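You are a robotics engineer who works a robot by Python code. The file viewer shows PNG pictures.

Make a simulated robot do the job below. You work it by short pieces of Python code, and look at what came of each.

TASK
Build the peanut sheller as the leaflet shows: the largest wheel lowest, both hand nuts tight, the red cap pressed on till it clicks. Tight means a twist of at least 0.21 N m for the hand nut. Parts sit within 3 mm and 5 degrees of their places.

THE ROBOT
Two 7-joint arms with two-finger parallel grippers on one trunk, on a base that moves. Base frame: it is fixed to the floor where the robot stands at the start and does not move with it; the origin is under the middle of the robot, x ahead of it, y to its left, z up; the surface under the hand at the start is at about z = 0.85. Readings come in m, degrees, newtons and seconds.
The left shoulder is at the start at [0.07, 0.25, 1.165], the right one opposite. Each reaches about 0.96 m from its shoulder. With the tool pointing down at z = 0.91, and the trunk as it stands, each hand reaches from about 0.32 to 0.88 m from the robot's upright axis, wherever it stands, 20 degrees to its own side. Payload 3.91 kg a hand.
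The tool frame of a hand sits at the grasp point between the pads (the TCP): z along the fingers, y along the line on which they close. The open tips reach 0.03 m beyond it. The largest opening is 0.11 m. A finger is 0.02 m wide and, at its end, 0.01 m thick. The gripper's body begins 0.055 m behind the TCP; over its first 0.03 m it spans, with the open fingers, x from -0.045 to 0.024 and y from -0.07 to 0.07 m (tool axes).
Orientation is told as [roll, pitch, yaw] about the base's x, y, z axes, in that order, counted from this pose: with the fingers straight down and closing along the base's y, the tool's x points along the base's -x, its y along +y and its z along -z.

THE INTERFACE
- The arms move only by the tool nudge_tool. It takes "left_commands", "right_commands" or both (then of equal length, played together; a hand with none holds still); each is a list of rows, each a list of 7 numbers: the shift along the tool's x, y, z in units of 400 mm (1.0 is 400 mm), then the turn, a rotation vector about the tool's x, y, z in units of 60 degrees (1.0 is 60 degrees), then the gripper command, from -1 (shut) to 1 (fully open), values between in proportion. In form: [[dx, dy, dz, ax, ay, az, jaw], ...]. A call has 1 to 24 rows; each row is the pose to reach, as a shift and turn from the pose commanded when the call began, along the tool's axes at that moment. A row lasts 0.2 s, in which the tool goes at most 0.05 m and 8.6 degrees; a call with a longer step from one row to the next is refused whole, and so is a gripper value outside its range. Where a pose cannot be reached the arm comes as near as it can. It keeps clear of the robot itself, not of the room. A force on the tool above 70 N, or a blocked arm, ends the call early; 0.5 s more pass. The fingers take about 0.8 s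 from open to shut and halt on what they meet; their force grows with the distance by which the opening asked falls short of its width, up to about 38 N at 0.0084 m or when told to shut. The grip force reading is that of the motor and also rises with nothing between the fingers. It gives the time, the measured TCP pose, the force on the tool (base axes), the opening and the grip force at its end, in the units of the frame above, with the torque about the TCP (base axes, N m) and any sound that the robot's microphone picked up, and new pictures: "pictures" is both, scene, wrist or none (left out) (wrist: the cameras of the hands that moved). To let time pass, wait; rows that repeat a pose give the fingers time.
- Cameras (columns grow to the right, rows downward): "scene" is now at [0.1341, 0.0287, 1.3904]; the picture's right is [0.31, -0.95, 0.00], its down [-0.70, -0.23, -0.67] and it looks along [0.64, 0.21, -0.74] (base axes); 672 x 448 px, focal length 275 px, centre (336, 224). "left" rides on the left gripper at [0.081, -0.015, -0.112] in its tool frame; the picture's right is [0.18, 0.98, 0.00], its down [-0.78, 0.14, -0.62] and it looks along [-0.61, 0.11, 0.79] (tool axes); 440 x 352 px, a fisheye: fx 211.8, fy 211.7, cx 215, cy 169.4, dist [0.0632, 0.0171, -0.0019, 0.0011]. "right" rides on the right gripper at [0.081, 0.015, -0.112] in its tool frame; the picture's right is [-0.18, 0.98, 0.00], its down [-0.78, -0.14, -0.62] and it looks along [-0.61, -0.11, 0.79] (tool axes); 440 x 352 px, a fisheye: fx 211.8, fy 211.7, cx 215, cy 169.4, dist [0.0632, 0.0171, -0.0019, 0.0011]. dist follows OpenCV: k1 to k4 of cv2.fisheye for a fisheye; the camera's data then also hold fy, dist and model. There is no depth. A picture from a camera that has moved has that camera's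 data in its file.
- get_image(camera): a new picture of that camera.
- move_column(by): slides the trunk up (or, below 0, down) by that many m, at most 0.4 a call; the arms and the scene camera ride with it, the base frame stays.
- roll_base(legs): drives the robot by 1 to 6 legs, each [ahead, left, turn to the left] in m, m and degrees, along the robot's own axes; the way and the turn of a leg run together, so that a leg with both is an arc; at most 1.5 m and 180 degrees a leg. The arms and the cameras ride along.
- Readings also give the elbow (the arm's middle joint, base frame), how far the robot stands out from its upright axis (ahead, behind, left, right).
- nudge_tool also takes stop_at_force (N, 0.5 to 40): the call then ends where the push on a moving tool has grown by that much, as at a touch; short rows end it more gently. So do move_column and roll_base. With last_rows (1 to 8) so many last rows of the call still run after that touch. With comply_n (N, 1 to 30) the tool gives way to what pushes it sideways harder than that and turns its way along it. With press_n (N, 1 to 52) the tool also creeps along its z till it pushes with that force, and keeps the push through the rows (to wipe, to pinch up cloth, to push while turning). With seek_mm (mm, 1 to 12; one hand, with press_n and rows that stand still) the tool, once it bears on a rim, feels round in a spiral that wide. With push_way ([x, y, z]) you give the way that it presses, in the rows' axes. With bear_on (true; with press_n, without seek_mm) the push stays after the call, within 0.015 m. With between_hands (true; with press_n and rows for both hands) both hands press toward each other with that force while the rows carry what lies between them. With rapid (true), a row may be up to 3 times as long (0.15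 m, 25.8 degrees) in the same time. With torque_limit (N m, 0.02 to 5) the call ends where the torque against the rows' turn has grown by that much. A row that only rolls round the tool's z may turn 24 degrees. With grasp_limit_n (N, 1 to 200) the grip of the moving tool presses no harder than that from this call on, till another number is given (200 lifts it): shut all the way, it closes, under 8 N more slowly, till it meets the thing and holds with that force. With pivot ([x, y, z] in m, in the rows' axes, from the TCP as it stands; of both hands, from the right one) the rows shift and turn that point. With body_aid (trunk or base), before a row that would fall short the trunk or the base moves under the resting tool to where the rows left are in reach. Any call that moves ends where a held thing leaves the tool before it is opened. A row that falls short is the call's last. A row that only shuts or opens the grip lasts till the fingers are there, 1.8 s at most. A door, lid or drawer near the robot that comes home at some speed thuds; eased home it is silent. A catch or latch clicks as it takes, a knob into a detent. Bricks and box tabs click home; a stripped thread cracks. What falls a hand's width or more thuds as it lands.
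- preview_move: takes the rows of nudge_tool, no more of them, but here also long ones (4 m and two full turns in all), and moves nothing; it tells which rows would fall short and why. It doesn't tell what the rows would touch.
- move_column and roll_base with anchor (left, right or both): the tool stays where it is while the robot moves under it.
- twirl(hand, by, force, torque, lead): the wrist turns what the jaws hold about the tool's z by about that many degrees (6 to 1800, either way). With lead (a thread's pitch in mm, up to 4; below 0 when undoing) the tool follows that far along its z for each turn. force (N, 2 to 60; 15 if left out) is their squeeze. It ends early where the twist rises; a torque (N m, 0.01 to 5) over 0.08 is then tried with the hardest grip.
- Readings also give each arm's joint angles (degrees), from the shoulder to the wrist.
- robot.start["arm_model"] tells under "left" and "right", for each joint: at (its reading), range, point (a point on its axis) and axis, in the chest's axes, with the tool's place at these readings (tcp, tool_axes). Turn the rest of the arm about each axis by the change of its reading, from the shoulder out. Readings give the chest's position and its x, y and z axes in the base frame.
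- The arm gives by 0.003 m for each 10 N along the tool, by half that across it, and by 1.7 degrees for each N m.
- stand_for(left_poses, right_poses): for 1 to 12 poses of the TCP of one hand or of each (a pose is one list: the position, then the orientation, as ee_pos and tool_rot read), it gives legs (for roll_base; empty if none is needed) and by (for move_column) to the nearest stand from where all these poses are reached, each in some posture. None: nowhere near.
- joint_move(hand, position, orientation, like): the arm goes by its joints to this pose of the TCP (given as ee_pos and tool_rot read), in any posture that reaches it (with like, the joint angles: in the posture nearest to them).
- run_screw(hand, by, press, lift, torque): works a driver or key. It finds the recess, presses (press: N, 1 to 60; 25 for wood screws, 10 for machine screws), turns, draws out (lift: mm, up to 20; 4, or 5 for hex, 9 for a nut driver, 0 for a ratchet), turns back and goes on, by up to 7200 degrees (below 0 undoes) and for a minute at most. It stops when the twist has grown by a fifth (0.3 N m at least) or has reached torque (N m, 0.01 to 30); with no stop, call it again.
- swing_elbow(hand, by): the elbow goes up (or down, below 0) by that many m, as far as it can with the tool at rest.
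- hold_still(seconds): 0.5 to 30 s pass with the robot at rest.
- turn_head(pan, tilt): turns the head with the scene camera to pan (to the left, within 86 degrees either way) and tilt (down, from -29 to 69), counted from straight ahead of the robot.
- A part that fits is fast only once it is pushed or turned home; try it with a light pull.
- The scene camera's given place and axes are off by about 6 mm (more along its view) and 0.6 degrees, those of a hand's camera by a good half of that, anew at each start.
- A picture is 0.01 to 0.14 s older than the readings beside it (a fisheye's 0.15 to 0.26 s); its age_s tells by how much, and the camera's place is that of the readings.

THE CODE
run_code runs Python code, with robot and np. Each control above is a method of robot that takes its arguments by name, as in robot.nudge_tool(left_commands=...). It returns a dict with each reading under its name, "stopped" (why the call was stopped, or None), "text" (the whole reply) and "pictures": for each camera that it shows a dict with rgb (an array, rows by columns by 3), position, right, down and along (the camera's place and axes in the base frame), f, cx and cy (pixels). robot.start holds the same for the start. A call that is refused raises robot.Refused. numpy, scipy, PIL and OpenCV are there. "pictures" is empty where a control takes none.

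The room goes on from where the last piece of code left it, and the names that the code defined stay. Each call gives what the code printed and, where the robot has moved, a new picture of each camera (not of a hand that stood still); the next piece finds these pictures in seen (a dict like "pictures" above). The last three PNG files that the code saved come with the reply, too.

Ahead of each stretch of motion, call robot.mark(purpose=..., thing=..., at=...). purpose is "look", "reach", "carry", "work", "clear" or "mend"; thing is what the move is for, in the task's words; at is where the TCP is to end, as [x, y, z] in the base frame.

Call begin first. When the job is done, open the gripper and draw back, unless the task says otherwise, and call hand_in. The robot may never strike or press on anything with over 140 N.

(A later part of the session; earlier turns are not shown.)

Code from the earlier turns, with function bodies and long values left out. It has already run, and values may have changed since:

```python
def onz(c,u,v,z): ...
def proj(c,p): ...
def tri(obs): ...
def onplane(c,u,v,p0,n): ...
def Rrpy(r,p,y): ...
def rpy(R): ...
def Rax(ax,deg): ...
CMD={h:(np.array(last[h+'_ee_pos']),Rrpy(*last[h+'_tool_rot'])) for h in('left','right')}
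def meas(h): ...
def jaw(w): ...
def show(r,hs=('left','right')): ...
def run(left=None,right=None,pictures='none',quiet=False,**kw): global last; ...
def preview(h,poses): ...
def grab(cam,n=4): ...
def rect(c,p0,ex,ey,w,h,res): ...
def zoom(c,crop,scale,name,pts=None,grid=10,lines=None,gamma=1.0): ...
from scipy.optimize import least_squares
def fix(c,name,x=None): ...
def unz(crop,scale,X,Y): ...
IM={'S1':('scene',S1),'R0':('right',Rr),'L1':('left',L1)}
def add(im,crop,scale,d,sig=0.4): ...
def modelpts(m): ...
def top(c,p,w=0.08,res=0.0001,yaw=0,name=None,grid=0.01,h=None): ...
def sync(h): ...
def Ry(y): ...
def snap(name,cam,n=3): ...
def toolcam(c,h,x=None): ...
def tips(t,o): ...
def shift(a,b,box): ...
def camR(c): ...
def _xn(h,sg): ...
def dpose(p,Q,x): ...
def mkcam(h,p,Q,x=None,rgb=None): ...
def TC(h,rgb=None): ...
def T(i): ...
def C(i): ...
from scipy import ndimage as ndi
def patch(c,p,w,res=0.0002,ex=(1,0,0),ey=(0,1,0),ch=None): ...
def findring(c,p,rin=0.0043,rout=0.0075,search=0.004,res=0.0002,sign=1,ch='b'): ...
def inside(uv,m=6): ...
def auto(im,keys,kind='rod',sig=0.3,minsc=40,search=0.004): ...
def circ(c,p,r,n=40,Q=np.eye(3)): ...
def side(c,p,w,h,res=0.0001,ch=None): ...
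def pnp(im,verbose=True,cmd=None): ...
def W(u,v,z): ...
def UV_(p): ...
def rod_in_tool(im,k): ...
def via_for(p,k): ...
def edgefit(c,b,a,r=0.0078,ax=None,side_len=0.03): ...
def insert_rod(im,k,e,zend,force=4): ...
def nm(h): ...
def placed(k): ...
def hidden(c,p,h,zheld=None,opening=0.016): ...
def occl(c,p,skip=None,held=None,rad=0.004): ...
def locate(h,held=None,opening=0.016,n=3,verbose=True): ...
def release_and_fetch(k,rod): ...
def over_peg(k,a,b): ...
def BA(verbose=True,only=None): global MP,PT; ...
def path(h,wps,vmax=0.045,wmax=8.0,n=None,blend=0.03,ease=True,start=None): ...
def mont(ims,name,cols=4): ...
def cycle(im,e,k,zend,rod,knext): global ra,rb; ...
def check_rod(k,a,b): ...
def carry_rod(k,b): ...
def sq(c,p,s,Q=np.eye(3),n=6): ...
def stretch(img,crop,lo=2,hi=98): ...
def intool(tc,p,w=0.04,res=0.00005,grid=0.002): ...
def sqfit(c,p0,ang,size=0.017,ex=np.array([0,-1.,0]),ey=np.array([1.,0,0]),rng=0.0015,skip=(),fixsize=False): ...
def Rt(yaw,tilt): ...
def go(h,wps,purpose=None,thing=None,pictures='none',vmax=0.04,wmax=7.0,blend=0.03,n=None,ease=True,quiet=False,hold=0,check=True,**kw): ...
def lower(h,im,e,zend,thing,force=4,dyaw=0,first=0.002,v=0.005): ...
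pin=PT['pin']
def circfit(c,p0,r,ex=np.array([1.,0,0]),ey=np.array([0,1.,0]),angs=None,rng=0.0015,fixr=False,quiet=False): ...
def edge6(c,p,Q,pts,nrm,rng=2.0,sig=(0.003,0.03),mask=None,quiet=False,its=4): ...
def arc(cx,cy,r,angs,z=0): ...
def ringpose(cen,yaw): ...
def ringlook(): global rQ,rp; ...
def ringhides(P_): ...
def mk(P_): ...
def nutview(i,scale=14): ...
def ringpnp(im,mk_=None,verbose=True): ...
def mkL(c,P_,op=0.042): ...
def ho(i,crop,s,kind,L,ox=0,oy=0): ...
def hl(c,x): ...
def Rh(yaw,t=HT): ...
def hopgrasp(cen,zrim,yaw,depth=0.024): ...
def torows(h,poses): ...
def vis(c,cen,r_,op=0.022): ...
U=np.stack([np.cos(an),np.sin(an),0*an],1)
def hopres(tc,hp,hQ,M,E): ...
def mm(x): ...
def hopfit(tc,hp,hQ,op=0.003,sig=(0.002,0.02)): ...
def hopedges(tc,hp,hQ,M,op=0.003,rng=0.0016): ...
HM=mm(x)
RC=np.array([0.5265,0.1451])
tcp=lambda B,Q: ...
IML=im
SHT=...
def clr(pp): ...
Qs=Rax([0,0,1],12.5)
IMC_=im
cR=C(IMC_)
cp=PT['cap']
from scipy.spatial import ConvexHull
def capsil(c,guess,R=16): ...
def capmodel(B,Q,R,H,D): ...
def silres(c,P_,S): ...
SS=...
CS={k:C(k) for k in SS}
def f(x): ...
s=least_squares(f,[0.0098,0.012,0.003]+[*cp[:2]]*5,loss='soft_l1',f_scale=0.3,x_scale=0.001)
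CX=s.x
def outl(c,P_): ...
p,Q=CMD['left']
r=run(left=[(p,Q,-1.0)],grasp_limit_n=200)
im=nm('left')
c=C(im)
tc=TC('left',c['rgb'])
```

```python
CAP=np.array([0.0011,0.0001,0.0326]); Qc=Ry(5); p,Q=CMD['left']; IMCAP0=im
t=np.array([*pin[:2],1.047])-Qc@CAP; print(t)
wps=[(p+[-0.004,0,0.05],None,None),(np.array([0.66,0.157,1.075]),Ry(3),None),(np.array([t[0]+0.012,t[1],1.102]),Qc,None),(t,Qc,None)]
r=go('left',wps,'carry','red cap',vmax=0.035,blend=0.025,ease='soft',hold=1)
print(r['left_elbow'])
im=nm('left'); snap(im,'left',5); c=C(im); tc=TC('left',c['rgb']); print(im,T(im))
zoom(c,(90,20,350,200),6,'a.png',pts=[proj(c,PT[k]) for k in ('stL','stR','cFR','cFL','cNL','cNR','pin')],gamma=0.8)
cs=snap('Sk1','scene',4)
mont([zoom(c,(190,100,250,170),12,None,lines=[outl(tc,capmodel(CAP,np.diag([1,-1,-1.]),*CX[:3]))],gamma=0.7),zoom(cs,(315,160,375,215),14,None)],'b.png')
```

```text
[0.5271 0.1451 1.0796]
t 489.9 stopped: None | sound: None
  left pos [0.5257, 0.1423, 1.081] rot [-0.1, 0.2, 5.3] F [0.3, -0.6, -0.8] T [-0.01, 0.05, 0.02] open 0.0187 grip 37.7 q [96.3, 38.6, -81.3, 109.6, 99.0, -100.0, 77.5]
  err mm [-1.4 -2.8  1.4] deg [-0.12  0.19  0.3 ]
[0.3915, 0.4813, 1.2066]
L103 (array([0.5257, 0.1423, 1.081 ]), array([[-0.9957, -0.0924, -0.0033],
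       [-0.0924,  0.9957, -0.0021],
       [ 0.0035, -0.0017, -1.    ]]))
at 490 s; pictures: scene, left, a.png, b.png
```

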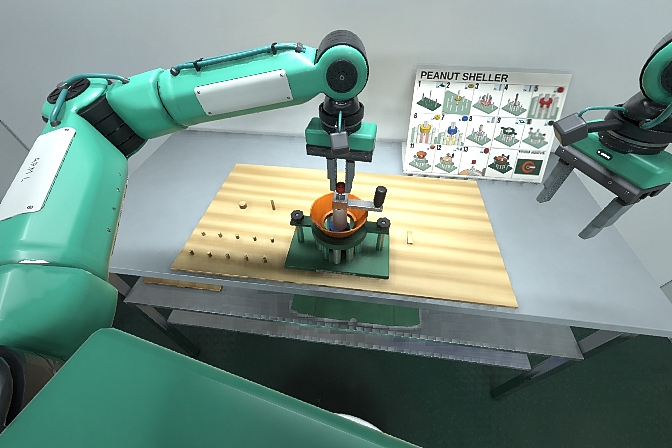

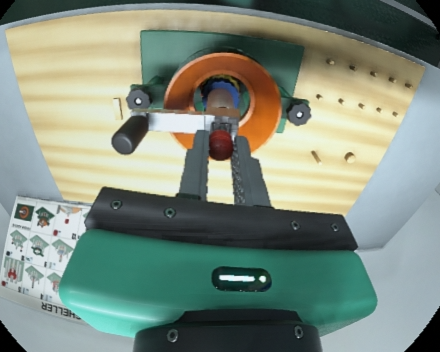

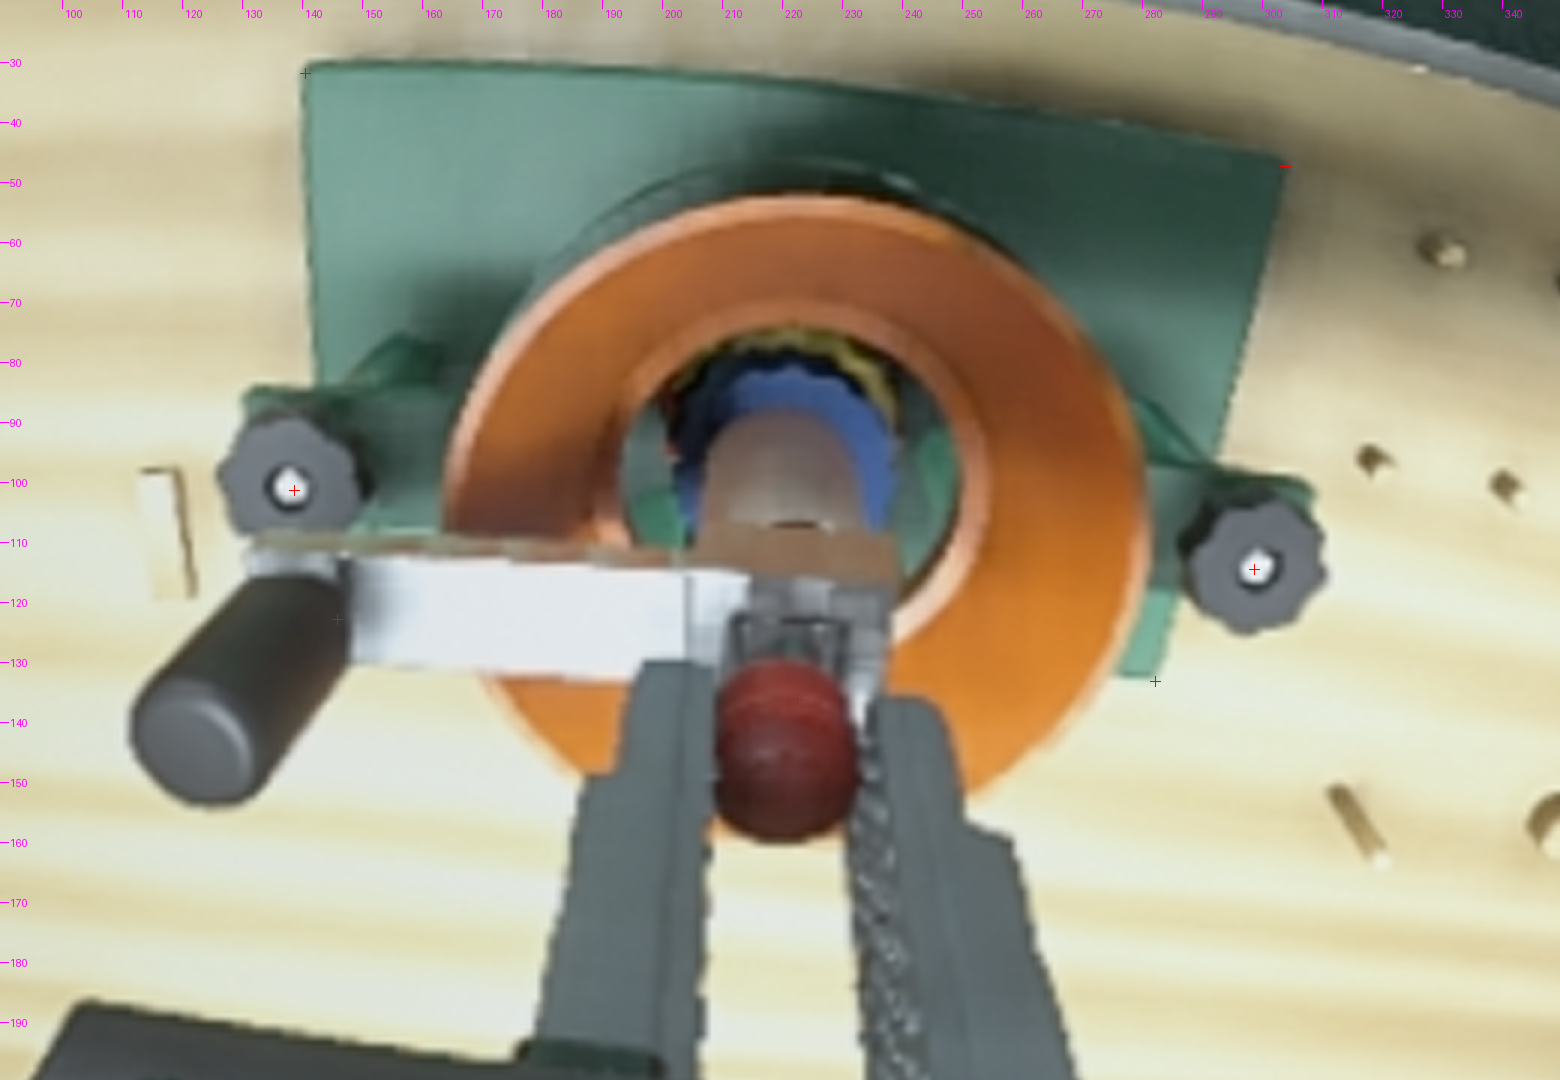

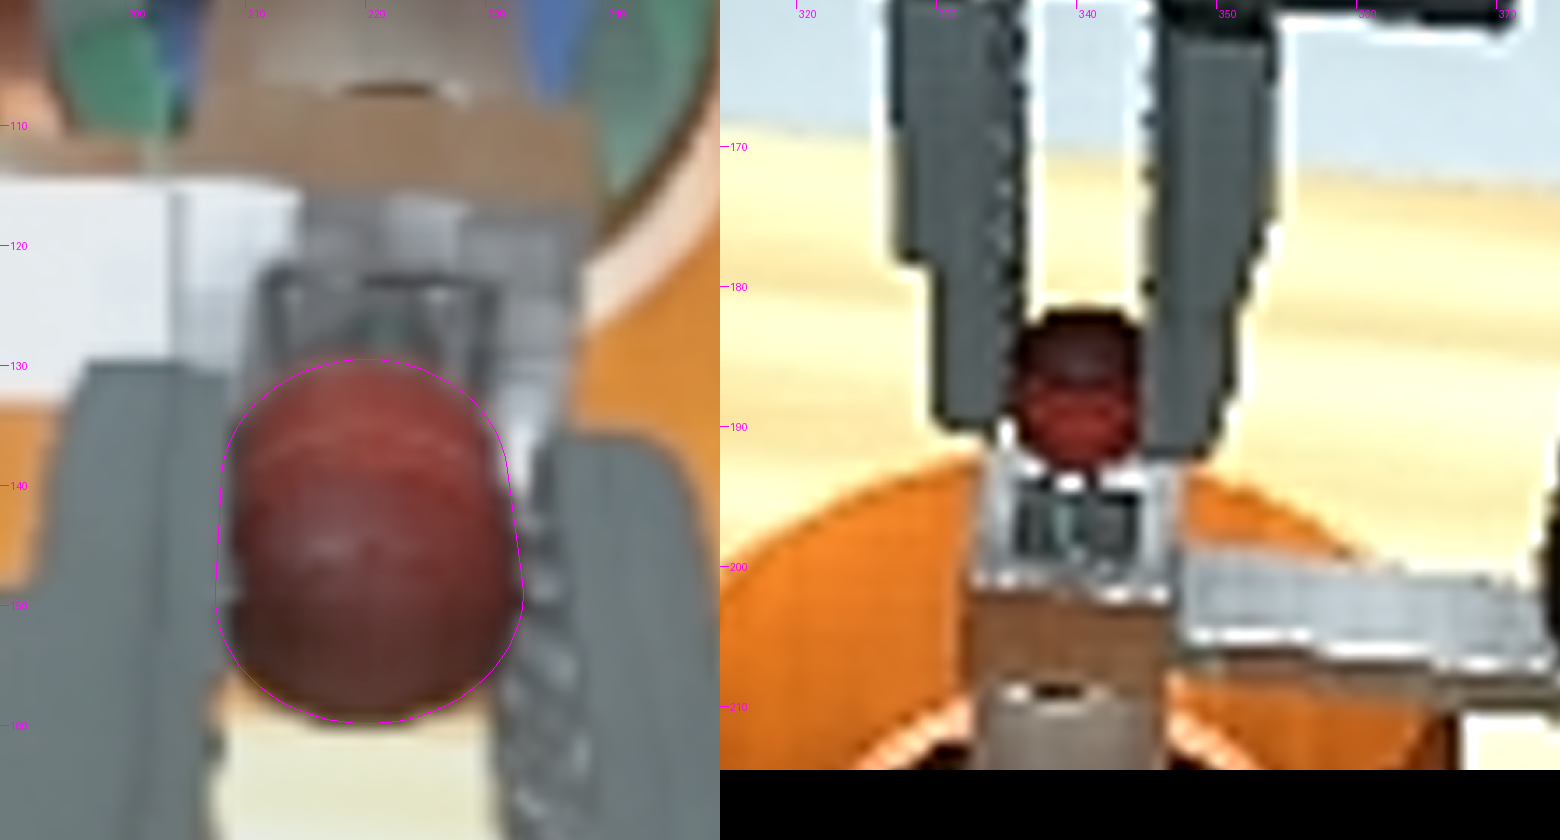

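```python
add(im,(90,20,350,200),6,{'stL':(1257,566),'stR':(291,485),'cNR':(304,64),'cNL':(1287,160),'cFL':(1160,678)},0.4); pnp(im); c=C(im); p,Q=T(im)
cb=p+Q@CAP; print('cap bottom',cb,'off',(cb-pin)*1e3)
# knob top from three cameras
cL3=mkcam('left',*T(IML),rgb=IM['Lc3'][1]['rgb']); cL2=mkcam('left',*T(IML),rgb=IM['Lc2'][1]['rgb'])
kn=tri([(c,*unz((90,20,350,200),6,192,738)),(cL3,*unz((50,10,150,100),9,25,392))]); print('knob',kn)
hc=[tri([(c,*unz((190,100,250,170),12,588,205)),(cL3,*unz((50,10,150,100),9,487,349))])]; print('hub corner',hc)
print('hub near top corners',[onz(c,*unz((190,100,250,170),12,X,Y),1.027) for X,Y in((175,190),(588,205))])
print('knob-hub on the board',PT['knob']-PT['crank'],np.linalg.norm((PT['knob']-PT['crank'])[:2]))
H0=np.array([*RC,0.9436])
for k in ('ri','ht'): print(k,HM[k],end=' '); circfit(c,H0+[0,0,HM[k][1]],HM[k][0],angs=np.arange(110,270,8),rng=0.0015)
zoom(c,(195,105,245,145),20,'a.png',lines=[circ(c,np.array([*pin[:2],1.0265]),0.00385),sq(c,SHT,0.0153,Qs),circ(c,pin,0.0028)],gamma=0.7)
```

```text
L103 n 5 rms 0.37 dev [ 1.3  0.5 -0.8] [-0.02 -0.04  0.01] {} pose [0.527  0.1428 1.0802] [-0.12  0.16  5.31]
cap bottom [0.5258 0.1427 1.0476] off [-0.2323 -2.3651  9.7457]
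knob (array([0.5437, 0.0658, 1.0557]), [array([-0.1,  0.8]), array([ 0.2, -0.4])])
hub corner [(array([0.5102, 0.1549, 1.0288]), [array([-0.1,  0.5]), array([ 0.1, -0.3])])]
hub near top corners [array([0.5172, 0.1267, 1.027 ]), array([0.5104, 0.1553, 1.027 ])]
knob-hub on the board [-0.0249  0.0729  0.0339] 0.07698840245794213
ri (np.float64(0.05911689258458936), np.float64(0.045850064754459595)) circle: n 20 rms 0.51 mm, centre [526.82 147.23 989.45] dia 118.86
ht (np.float64(0.03419596413227262), np.float64(0.009704030006844692)) circle: n 20 rms 0.24 mm, centre [527.08 146.81 953.3 ] dia 68.22
at 490 s; pictures: a.png
```

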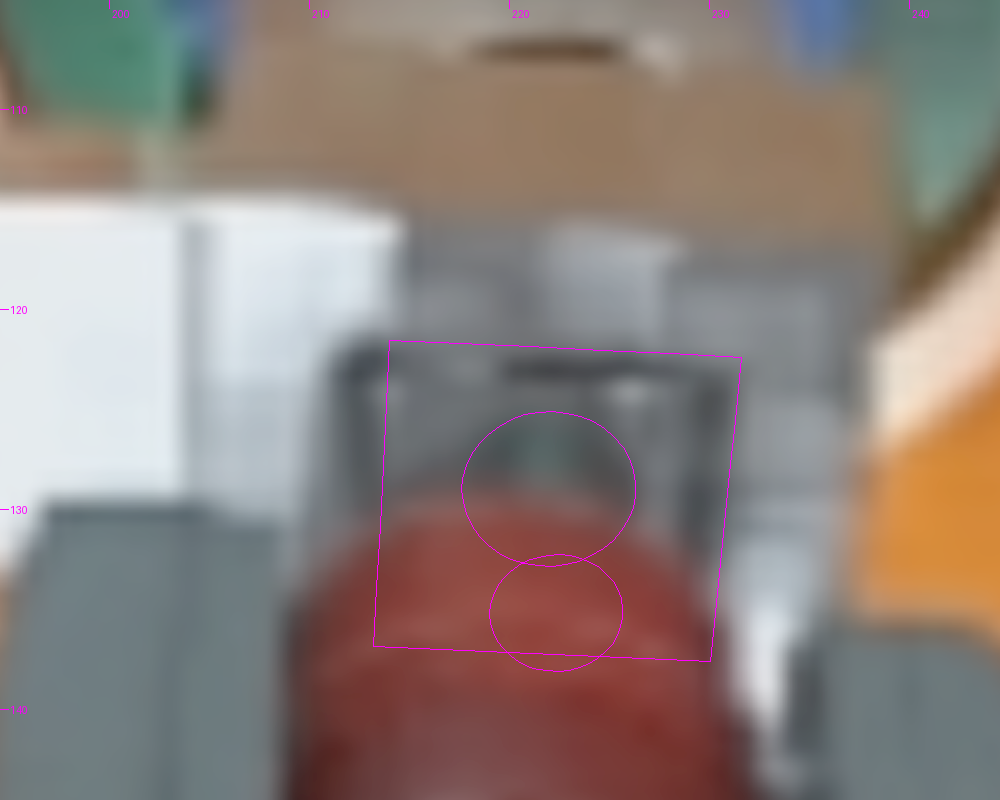

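```python
IMK=im
r=lower('left',im,[-0.0001,-0.0019,0],1.060,'red cap',force=4,v=0.002,first=0.003)
im=nm('left'); snap(im,'left',5); c=C(im); tc=TC('left',c['rgb']); print(im,T(im))
zoom(c,(90,20,350,200),6,'a.png',pts=[proj(c,PT[k]) for k in ('stL','stR','cFR','cFL','cNL','cNR','pin')],gamma=0.8)
cs=snap('Sk2','scene',4)
mont([zoom(c,(190,100,250,170),12,None,lines=[outl(tc,capmodel(CAP,np.diag([1,-1,-1.]),*CX[:3]))],gamma=0.7),zoom(cs,(315,160,375,215),14,None)],'b.png')
```

```text
t 492.5 stopped: stopped in row 10 (left hand): the force on the tool changed by as much as was asked; the commanded pose now lies on the row's line, as far along as the tool got | sound: None
  left pos [0.5283, 0.145, 1.0642] rot [-0.1, 0.2, 5.3] F [-1.3, -1.5, 0.3] T [-0.05, 0.03, -0.01] open 0.0187 grip 38.5 q [94.8, 39.2, -81.9, 110.4, 97.4, -98.9, 77.3]
L104 (array([0.5283, 0.145 , 1.0642]), array([[-0.9957, -0.0924, -0.0033],
       [-0.0924,  0.9957, -0.0021],
       [ 0.0035, -0.0017, -1.    ]]))
at 492 s; pictures: scene, left, a.png, b.png
```

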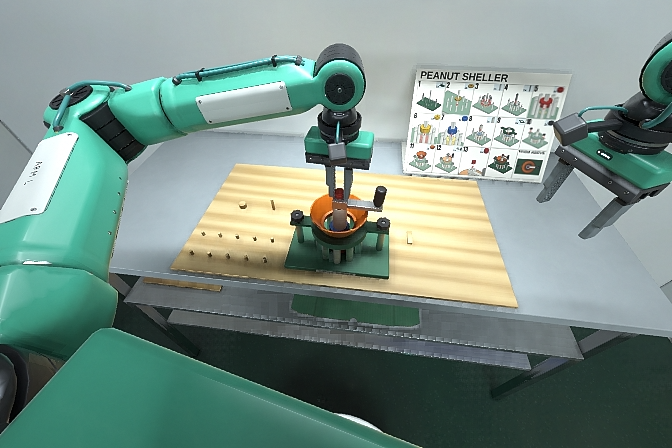

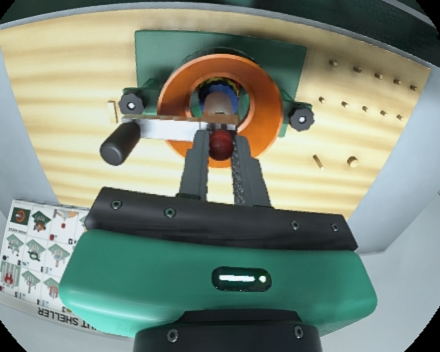

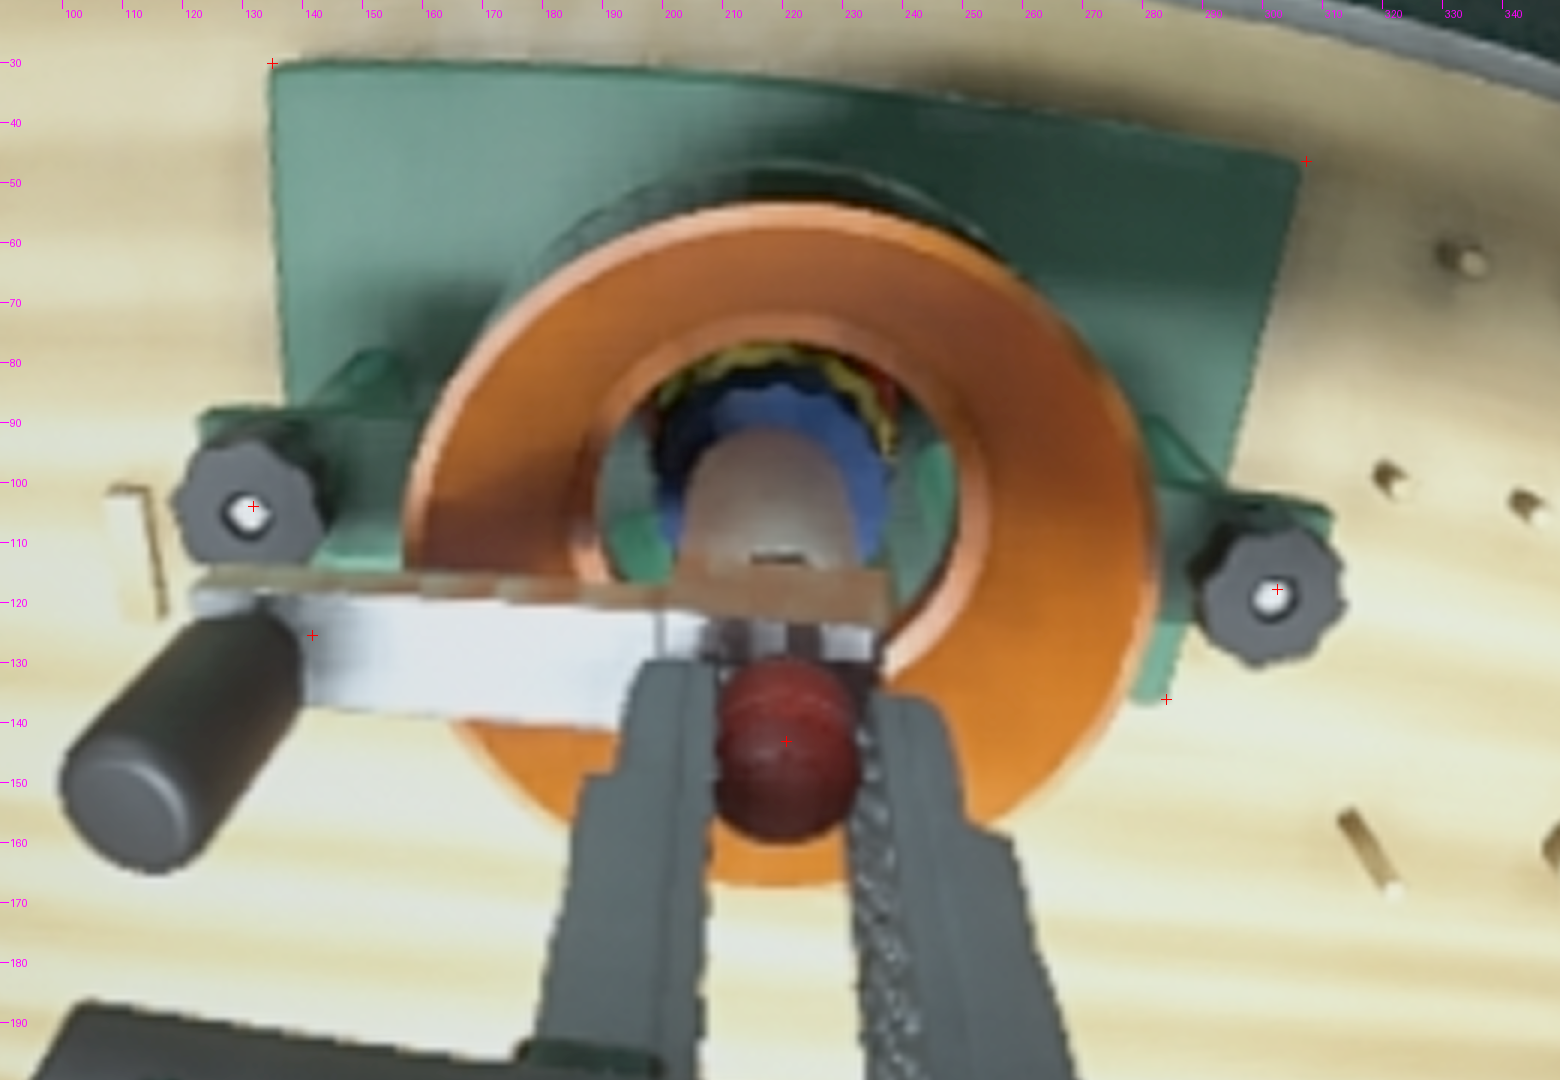

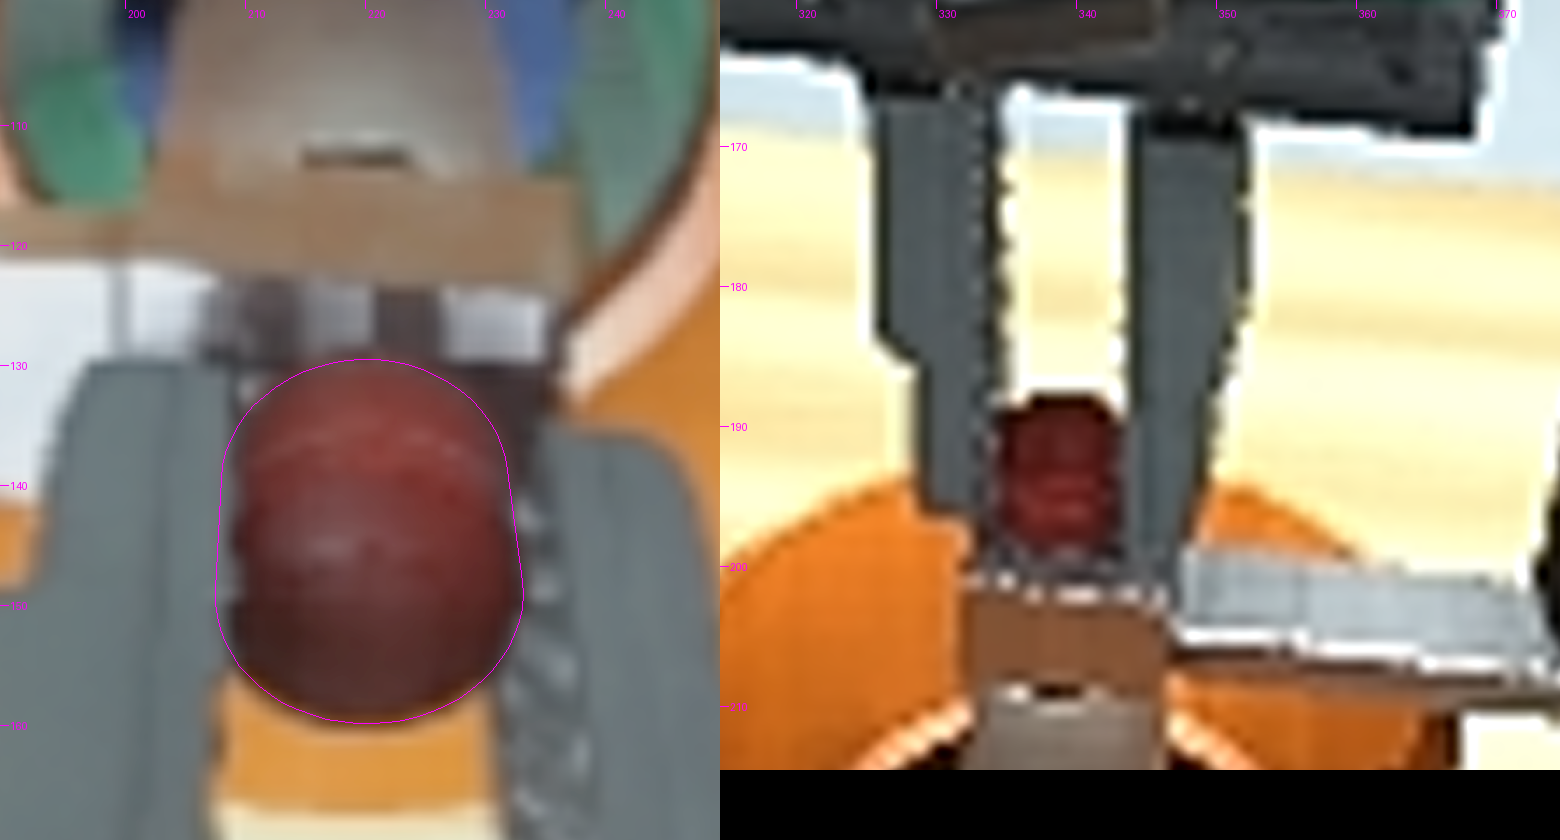

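```python
add(im,(90,20,350,200),6,{'stL':(1272,597),'stR':(249,513),'cNR':(269,66),'cNL':(1303,164),'cFL':(1163,703)},0.4); pnp(im); p,Q=T(im); print('cap bottom',p+Q@CAP,(p+Q@CAP-pin)*1e3); IMP0=im
p,Q=CMD['left']
robot.mark(purpose='work',thing='red cap',at=[float(p[0]),float(p[1]),float(p[2]-0.004)])
r=run(left=[(p,Q,-1.0)]*9,press_n=22); print(r['text'])
im=nm('left'); snap(im,'left',5); c=C(im); tc=TC('left',c['rgb'])
zoom(c,(90,20,350,200),6,'a.png',pts=[proj(c,PT[k]) for k in ('stL','stR','cFR','cFL','cNL','cNR','pin')],gamma=0.8)
cs=snap('Sk3','scene',4)
mont([zoom(c,(190,100,250,170),12,None,lines=[outl(tc,capmodel(CAP,np.diag([1,-1,-1.]),*CX[:3]))],gamma=0.7),zoom(cs,(315,170,395,225),13,None)],'b.png')
```

```text
L104 n 5 rms 0.27 dev [-1.2  0.6 -0.3] [-0.01 -0.02  0.04] {} pose [0.5271 0.1456 1.0639] [-0.11  0.18  5.34]
cap bottom [0.5259 0.1455 1.0313] [-0.1644  0.4546 -6.5449]
t 494.4 stopped: None | sound: None
  left pos [0.5273, 0.1459, 1.0624] rot [-0.3, 0.1, 5.3] F [-3.4, 0.8, 21.9] T [0.01, 0.11, 0.06] open 0.0187 grip 38.0 q [94.5, 39.2, -81.9, 110.1, 97.1, -98.7, 77.1]
t: 494.4
left_ee_pos: [0.5273, 0.1459, 1.0624]
left_tool_rot: [-0.3, 0.1, 5.3]
left_contact_force: [-3.4, 0.8, 21.9]
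left_mean force: [-1.42, -0.06, 18.55]
left_wrist_torque: [0.01, 0.11, 0.06]
left_opening: 0.0187
left_grasp_force: 38.0
left_joint angles: [94.5, 39.2, -81.9, 110.1, 97.1, -98.7, 77.1]
left_elbow: [0.3896, 0.4868, 1.1959]
right_ee_pos: [0.5208, -0.221, 1.1214]
right_tool_rot: [0.0, -0.4, -55.0]
right_contact_force: [0.1, 0.0, 0.1]
right_mean force: [0.06, -0.18, 0.11]
right_wrist_torque: [0.0, -0.01, -0.02]
right_opening: 0.0701
right_grasp_force: 0.0
right_joint angles: [102.4, 48.3, -82.9, 110.4, -76.7, 102.3, -61.0]
right_elbow: [0.3424, -0.5342, 1.2318]
left joints allow a turn about the tool's z of: [240.0, -90.0]
trunk travel left (down, up): [-0.601, 0.339]
robot x, y, heading: [-0.0009, -0.0001, 0.3]
stands out: [0.581, 0.29, 0.559, 0.61]
chest position: [0.0024, -0.0013, 1.1668]
chest axes: [[1.0, 0.0, -0.0019], [0.0, 1.0, 0.0007], [0.0019, -0.0007, 1.0]]
head pan, tilt: [18.3, 47.5]
heard: snap
at 494 s; pictures: scene, a.png, b.png
```

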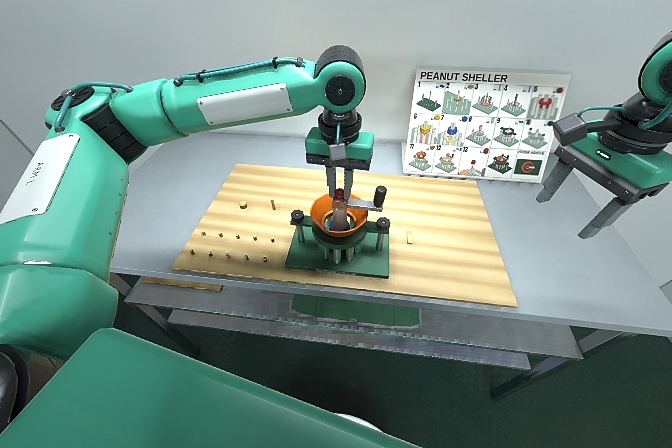

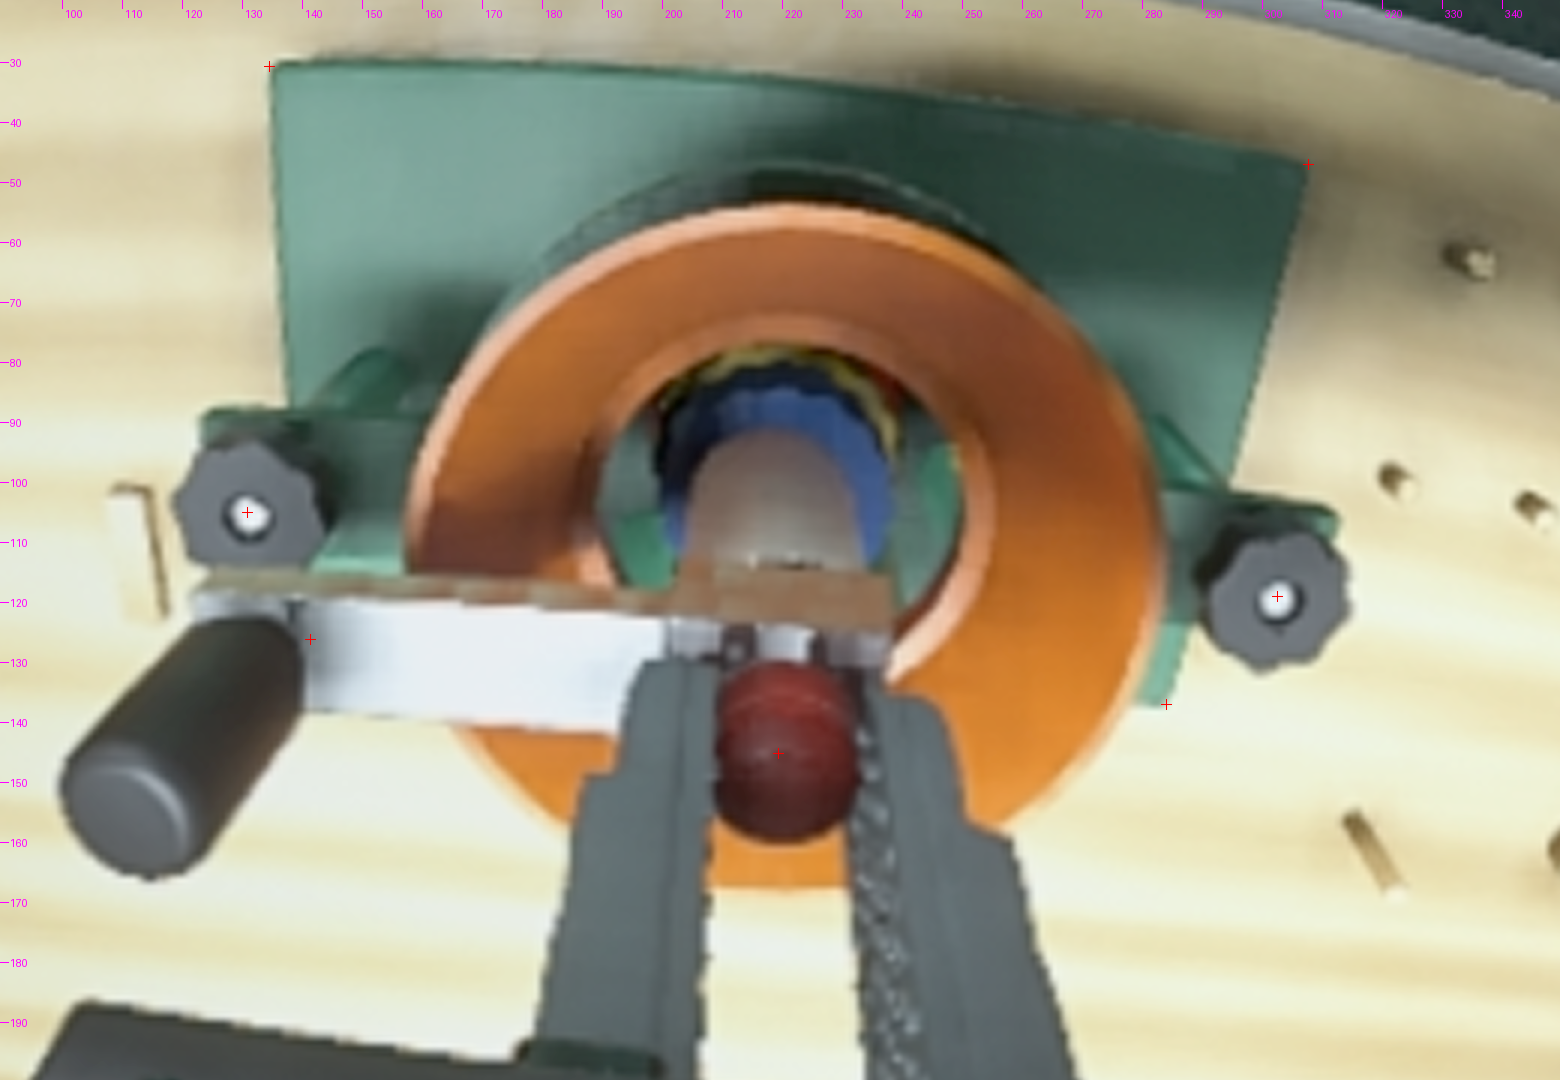

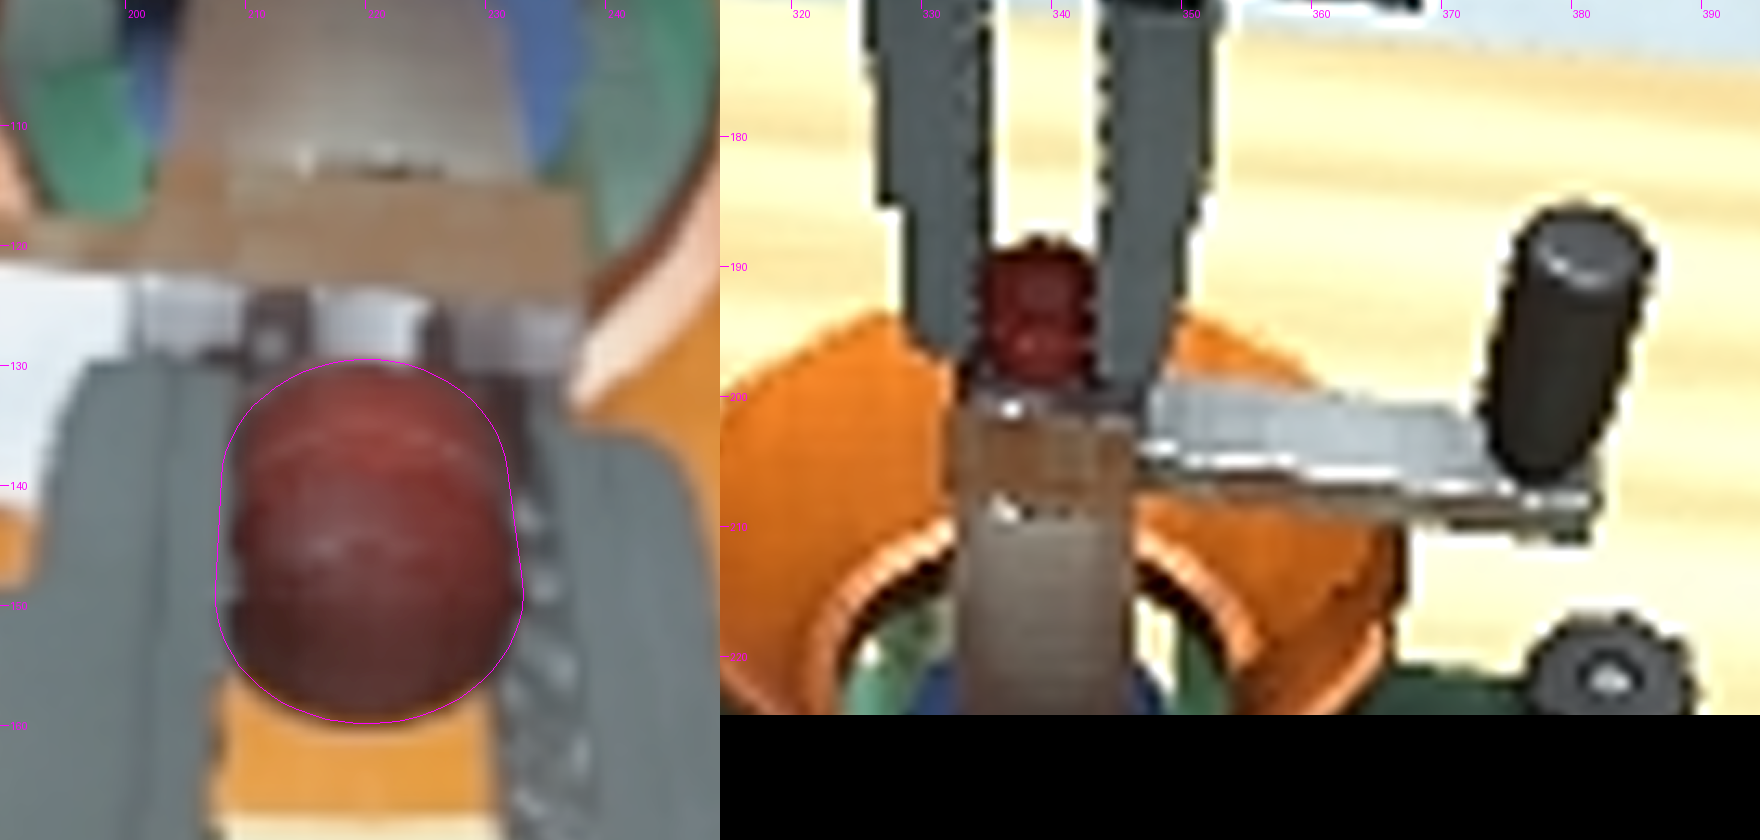

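```python
r=robot.get_image(camera='left'); print(r['text'][:600])
print(meas('left'))
```

```text
taken
(array([0.5273, 0.1459, 1.0624]), array([[-0.9957, -0.0924, -0.0013],
       [-0.0924,  0.9957, -0.0054],
       [ 0.0017, -0.0052, -1.    ]]))
at 494 s; pictures: none, as the robot has not moved
```

```python
p,Q=CMD['left']
robot.mark(purpose='work',thing='red cap',at=[float(p[0]),float(p[1]),float(p[2]+0.002)])
r=run(left=[(p+[0,0,z],Q,-1.0) for z in (0.0005,0.001,0.0015,0.002,0.002,0.002)],stop_at_force=5); print(r['text'])
im=nm('left'); snap(im,'left',5); c=C(im); tc=TC('left',c['rgb'])
cs=snap('Sk4','scene',4)
mont([zoom(c,(190,100,250,170),12,None,lines=[outl(tc,capmodel(CAP,np.diag([1,-1,-1.]),*CX[:3]))],gamma=0.7),zoom(cs,(315,170,395,225),13,None)],'b.png')
```

```text
t 495.8 stopped: None | sound: None
  left pos [0.5274, 0.1459, 1.0623] rot [-0.4, 0.2, 5.3] F [-3.5, 0.5, 19.2] T [0.0, 0.12, 0.01] open 0.0187 grip 37.8 q [94.5, 39.2, -81.9, 110.1, 97.1, -98.7, 77.1]
t: 495.8
left_ee_pos: [0.5274, 0.1459, 1.0623]
left_tool_rot: [-0.4, 0.2, 5.3]
left_contact_force: [-3.5, 0.5, 19.2]
left_mean force: [-2.43, 0.25, 18.96]
left_wrist_torque: [0.0, 0.12, 0.01]
left_opening: 0.0187
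left_grasp_force: 37.8
left_joint angles: [94.5, 39.2, -81.9, 110.1, 97.1, -98.7, 77.1]
left_elbow: [0.3896, 0.4868, 1.1959]
right_ee_pos: [0.5209, -0.221, 1.1216]
right_tool_rot: [0.0, -0.4, -55.0]
right_contact_force: [0.8, 0.7, -0.5]
right_mean force: [-0.27, 0.32, 0.24]
right_wrist_torque: [-0.02, 0.03, 0.0]
right_opening: 0.0701
right_grasp_force: 0.0
right_joint angles: [102.4, 48.3, -82.9, 110.4, -76.7, 102.3, -61.0]
right_elbow: [0.3424, -0.5342, 1.2318]
left joints allow a turn about the tool's z of: [250.0, -90.0]
trunk travel left (down, up): [-0.601, 0.339]
robot x, y, heading: [-0.0009, -0.0001, 0.3]
stands out: [0.581, 0.29, 0.559, 0.61]
chest position: [0.0026, -0.0013, 1.1668]
chest axes: [[1.0, 0.0, -0.0021], [0.0, 1.0, 0.0006], [0.0021, -0.0006, 1.0]]
head pan, tilt: [18.3, 47.5]
at 496 s; pictures: scene, b.png
```

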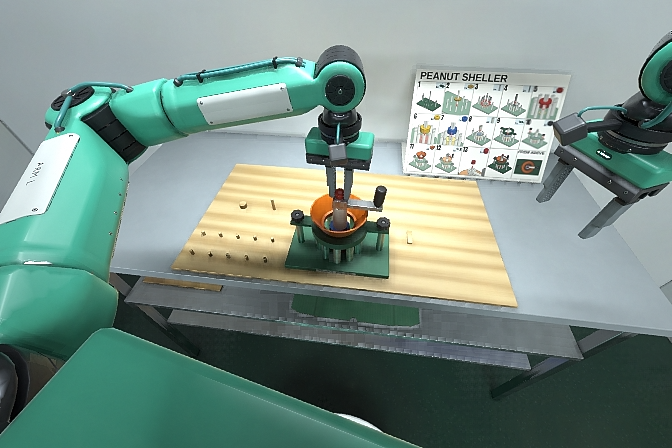

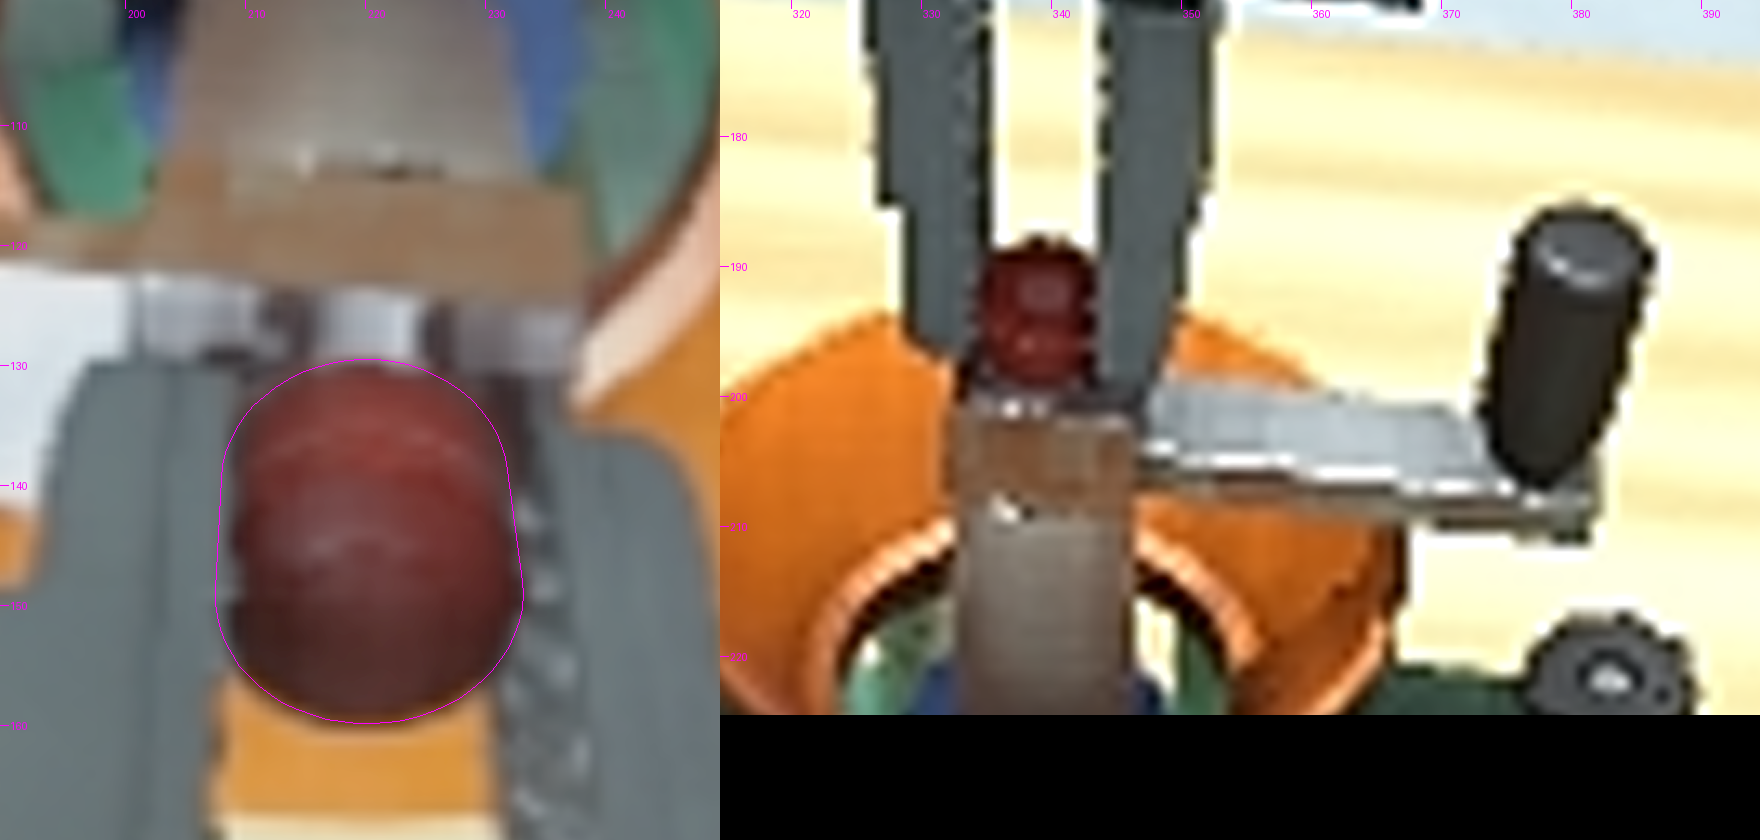

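```python
p,Q=CMD['left']
r=run(left=[(p+[0,0,z],Q,-1.0) for z in (0.0015,0.003,0.0045,0.006,0.006,0.006)],stop_at_force=23); print([l for l in r['text'].split('\n') if 'left' in l and 'force' in l or 'heard' in l or 'stopped' in l])
```

```text
t 497.2 stopped: None | sound: None
  left pos [0.5275, 0.1459, 1.0623] rot [-0.2, 0.2, 5.3] F [-2.5, -1.6, 4.8] T [-0.04, 0.01, 0.03] open 0.0186 grip 37.5 q [94.5, 39.1, -81.9, 110.2, 97.2, -98.9, 77.3]
['left_contact_force: [-2.5, -1.6, 4.8]', 'left_mean force: [-2.94, -0.85, 5.31]', 'left_grasp_force: 37.5']
at 497 s; pictures: scene
```

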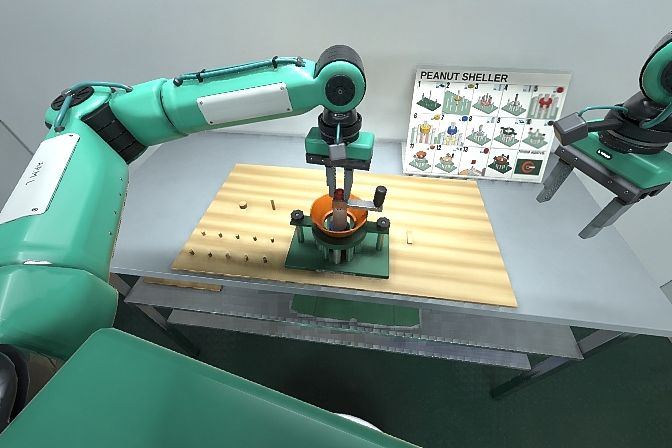

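```python
p,Q=CMD['left']
r=run(left=[(p+[0,0,z],Q,-1.0) for z in (0.0014,0.0028,0.004,0.004,0.004)],stop_at_force=12); print([l for l in r['text'].split('\n') if 'left' in l and 'force' in l or 'heard' in l or 'stopped' in l])
im=nm('left'); snap(im,'left',5); c=C(im); tc=TC('left',c['rgb'])
cs=snap('Sk5','scene',4)
mont([zoom(c,(190,100,250,170),12,None,lines=[outl(tc,capmodel(CAP,np.diag([1,-1,-1.]),*CX[:3]))],gamma=0.7),zoom(cs,(315,170,395,225),13,None)],'b.png')
```

```text
t 498.4 stopped: None | sound: None
  left pos [0.5275, 0.146, 1.0623] rot [-0.4, 0.4, 5.3] F [-2.6, -3.7, -6.5] T [-0.17, -0.02, 0.04] open 0.0186 grip 37.8 q [94.5, 39.3, -81.7, 110.4, 97.3, -98.8, 77.3]
['left_contact_force: [-2.6, -3.7, -6.5]', 'left_mean force: [-1.93, -4.23, -6.09]', 'left_grasp_force: 37.8']
at 498 s; pictures: scene, b.png
```

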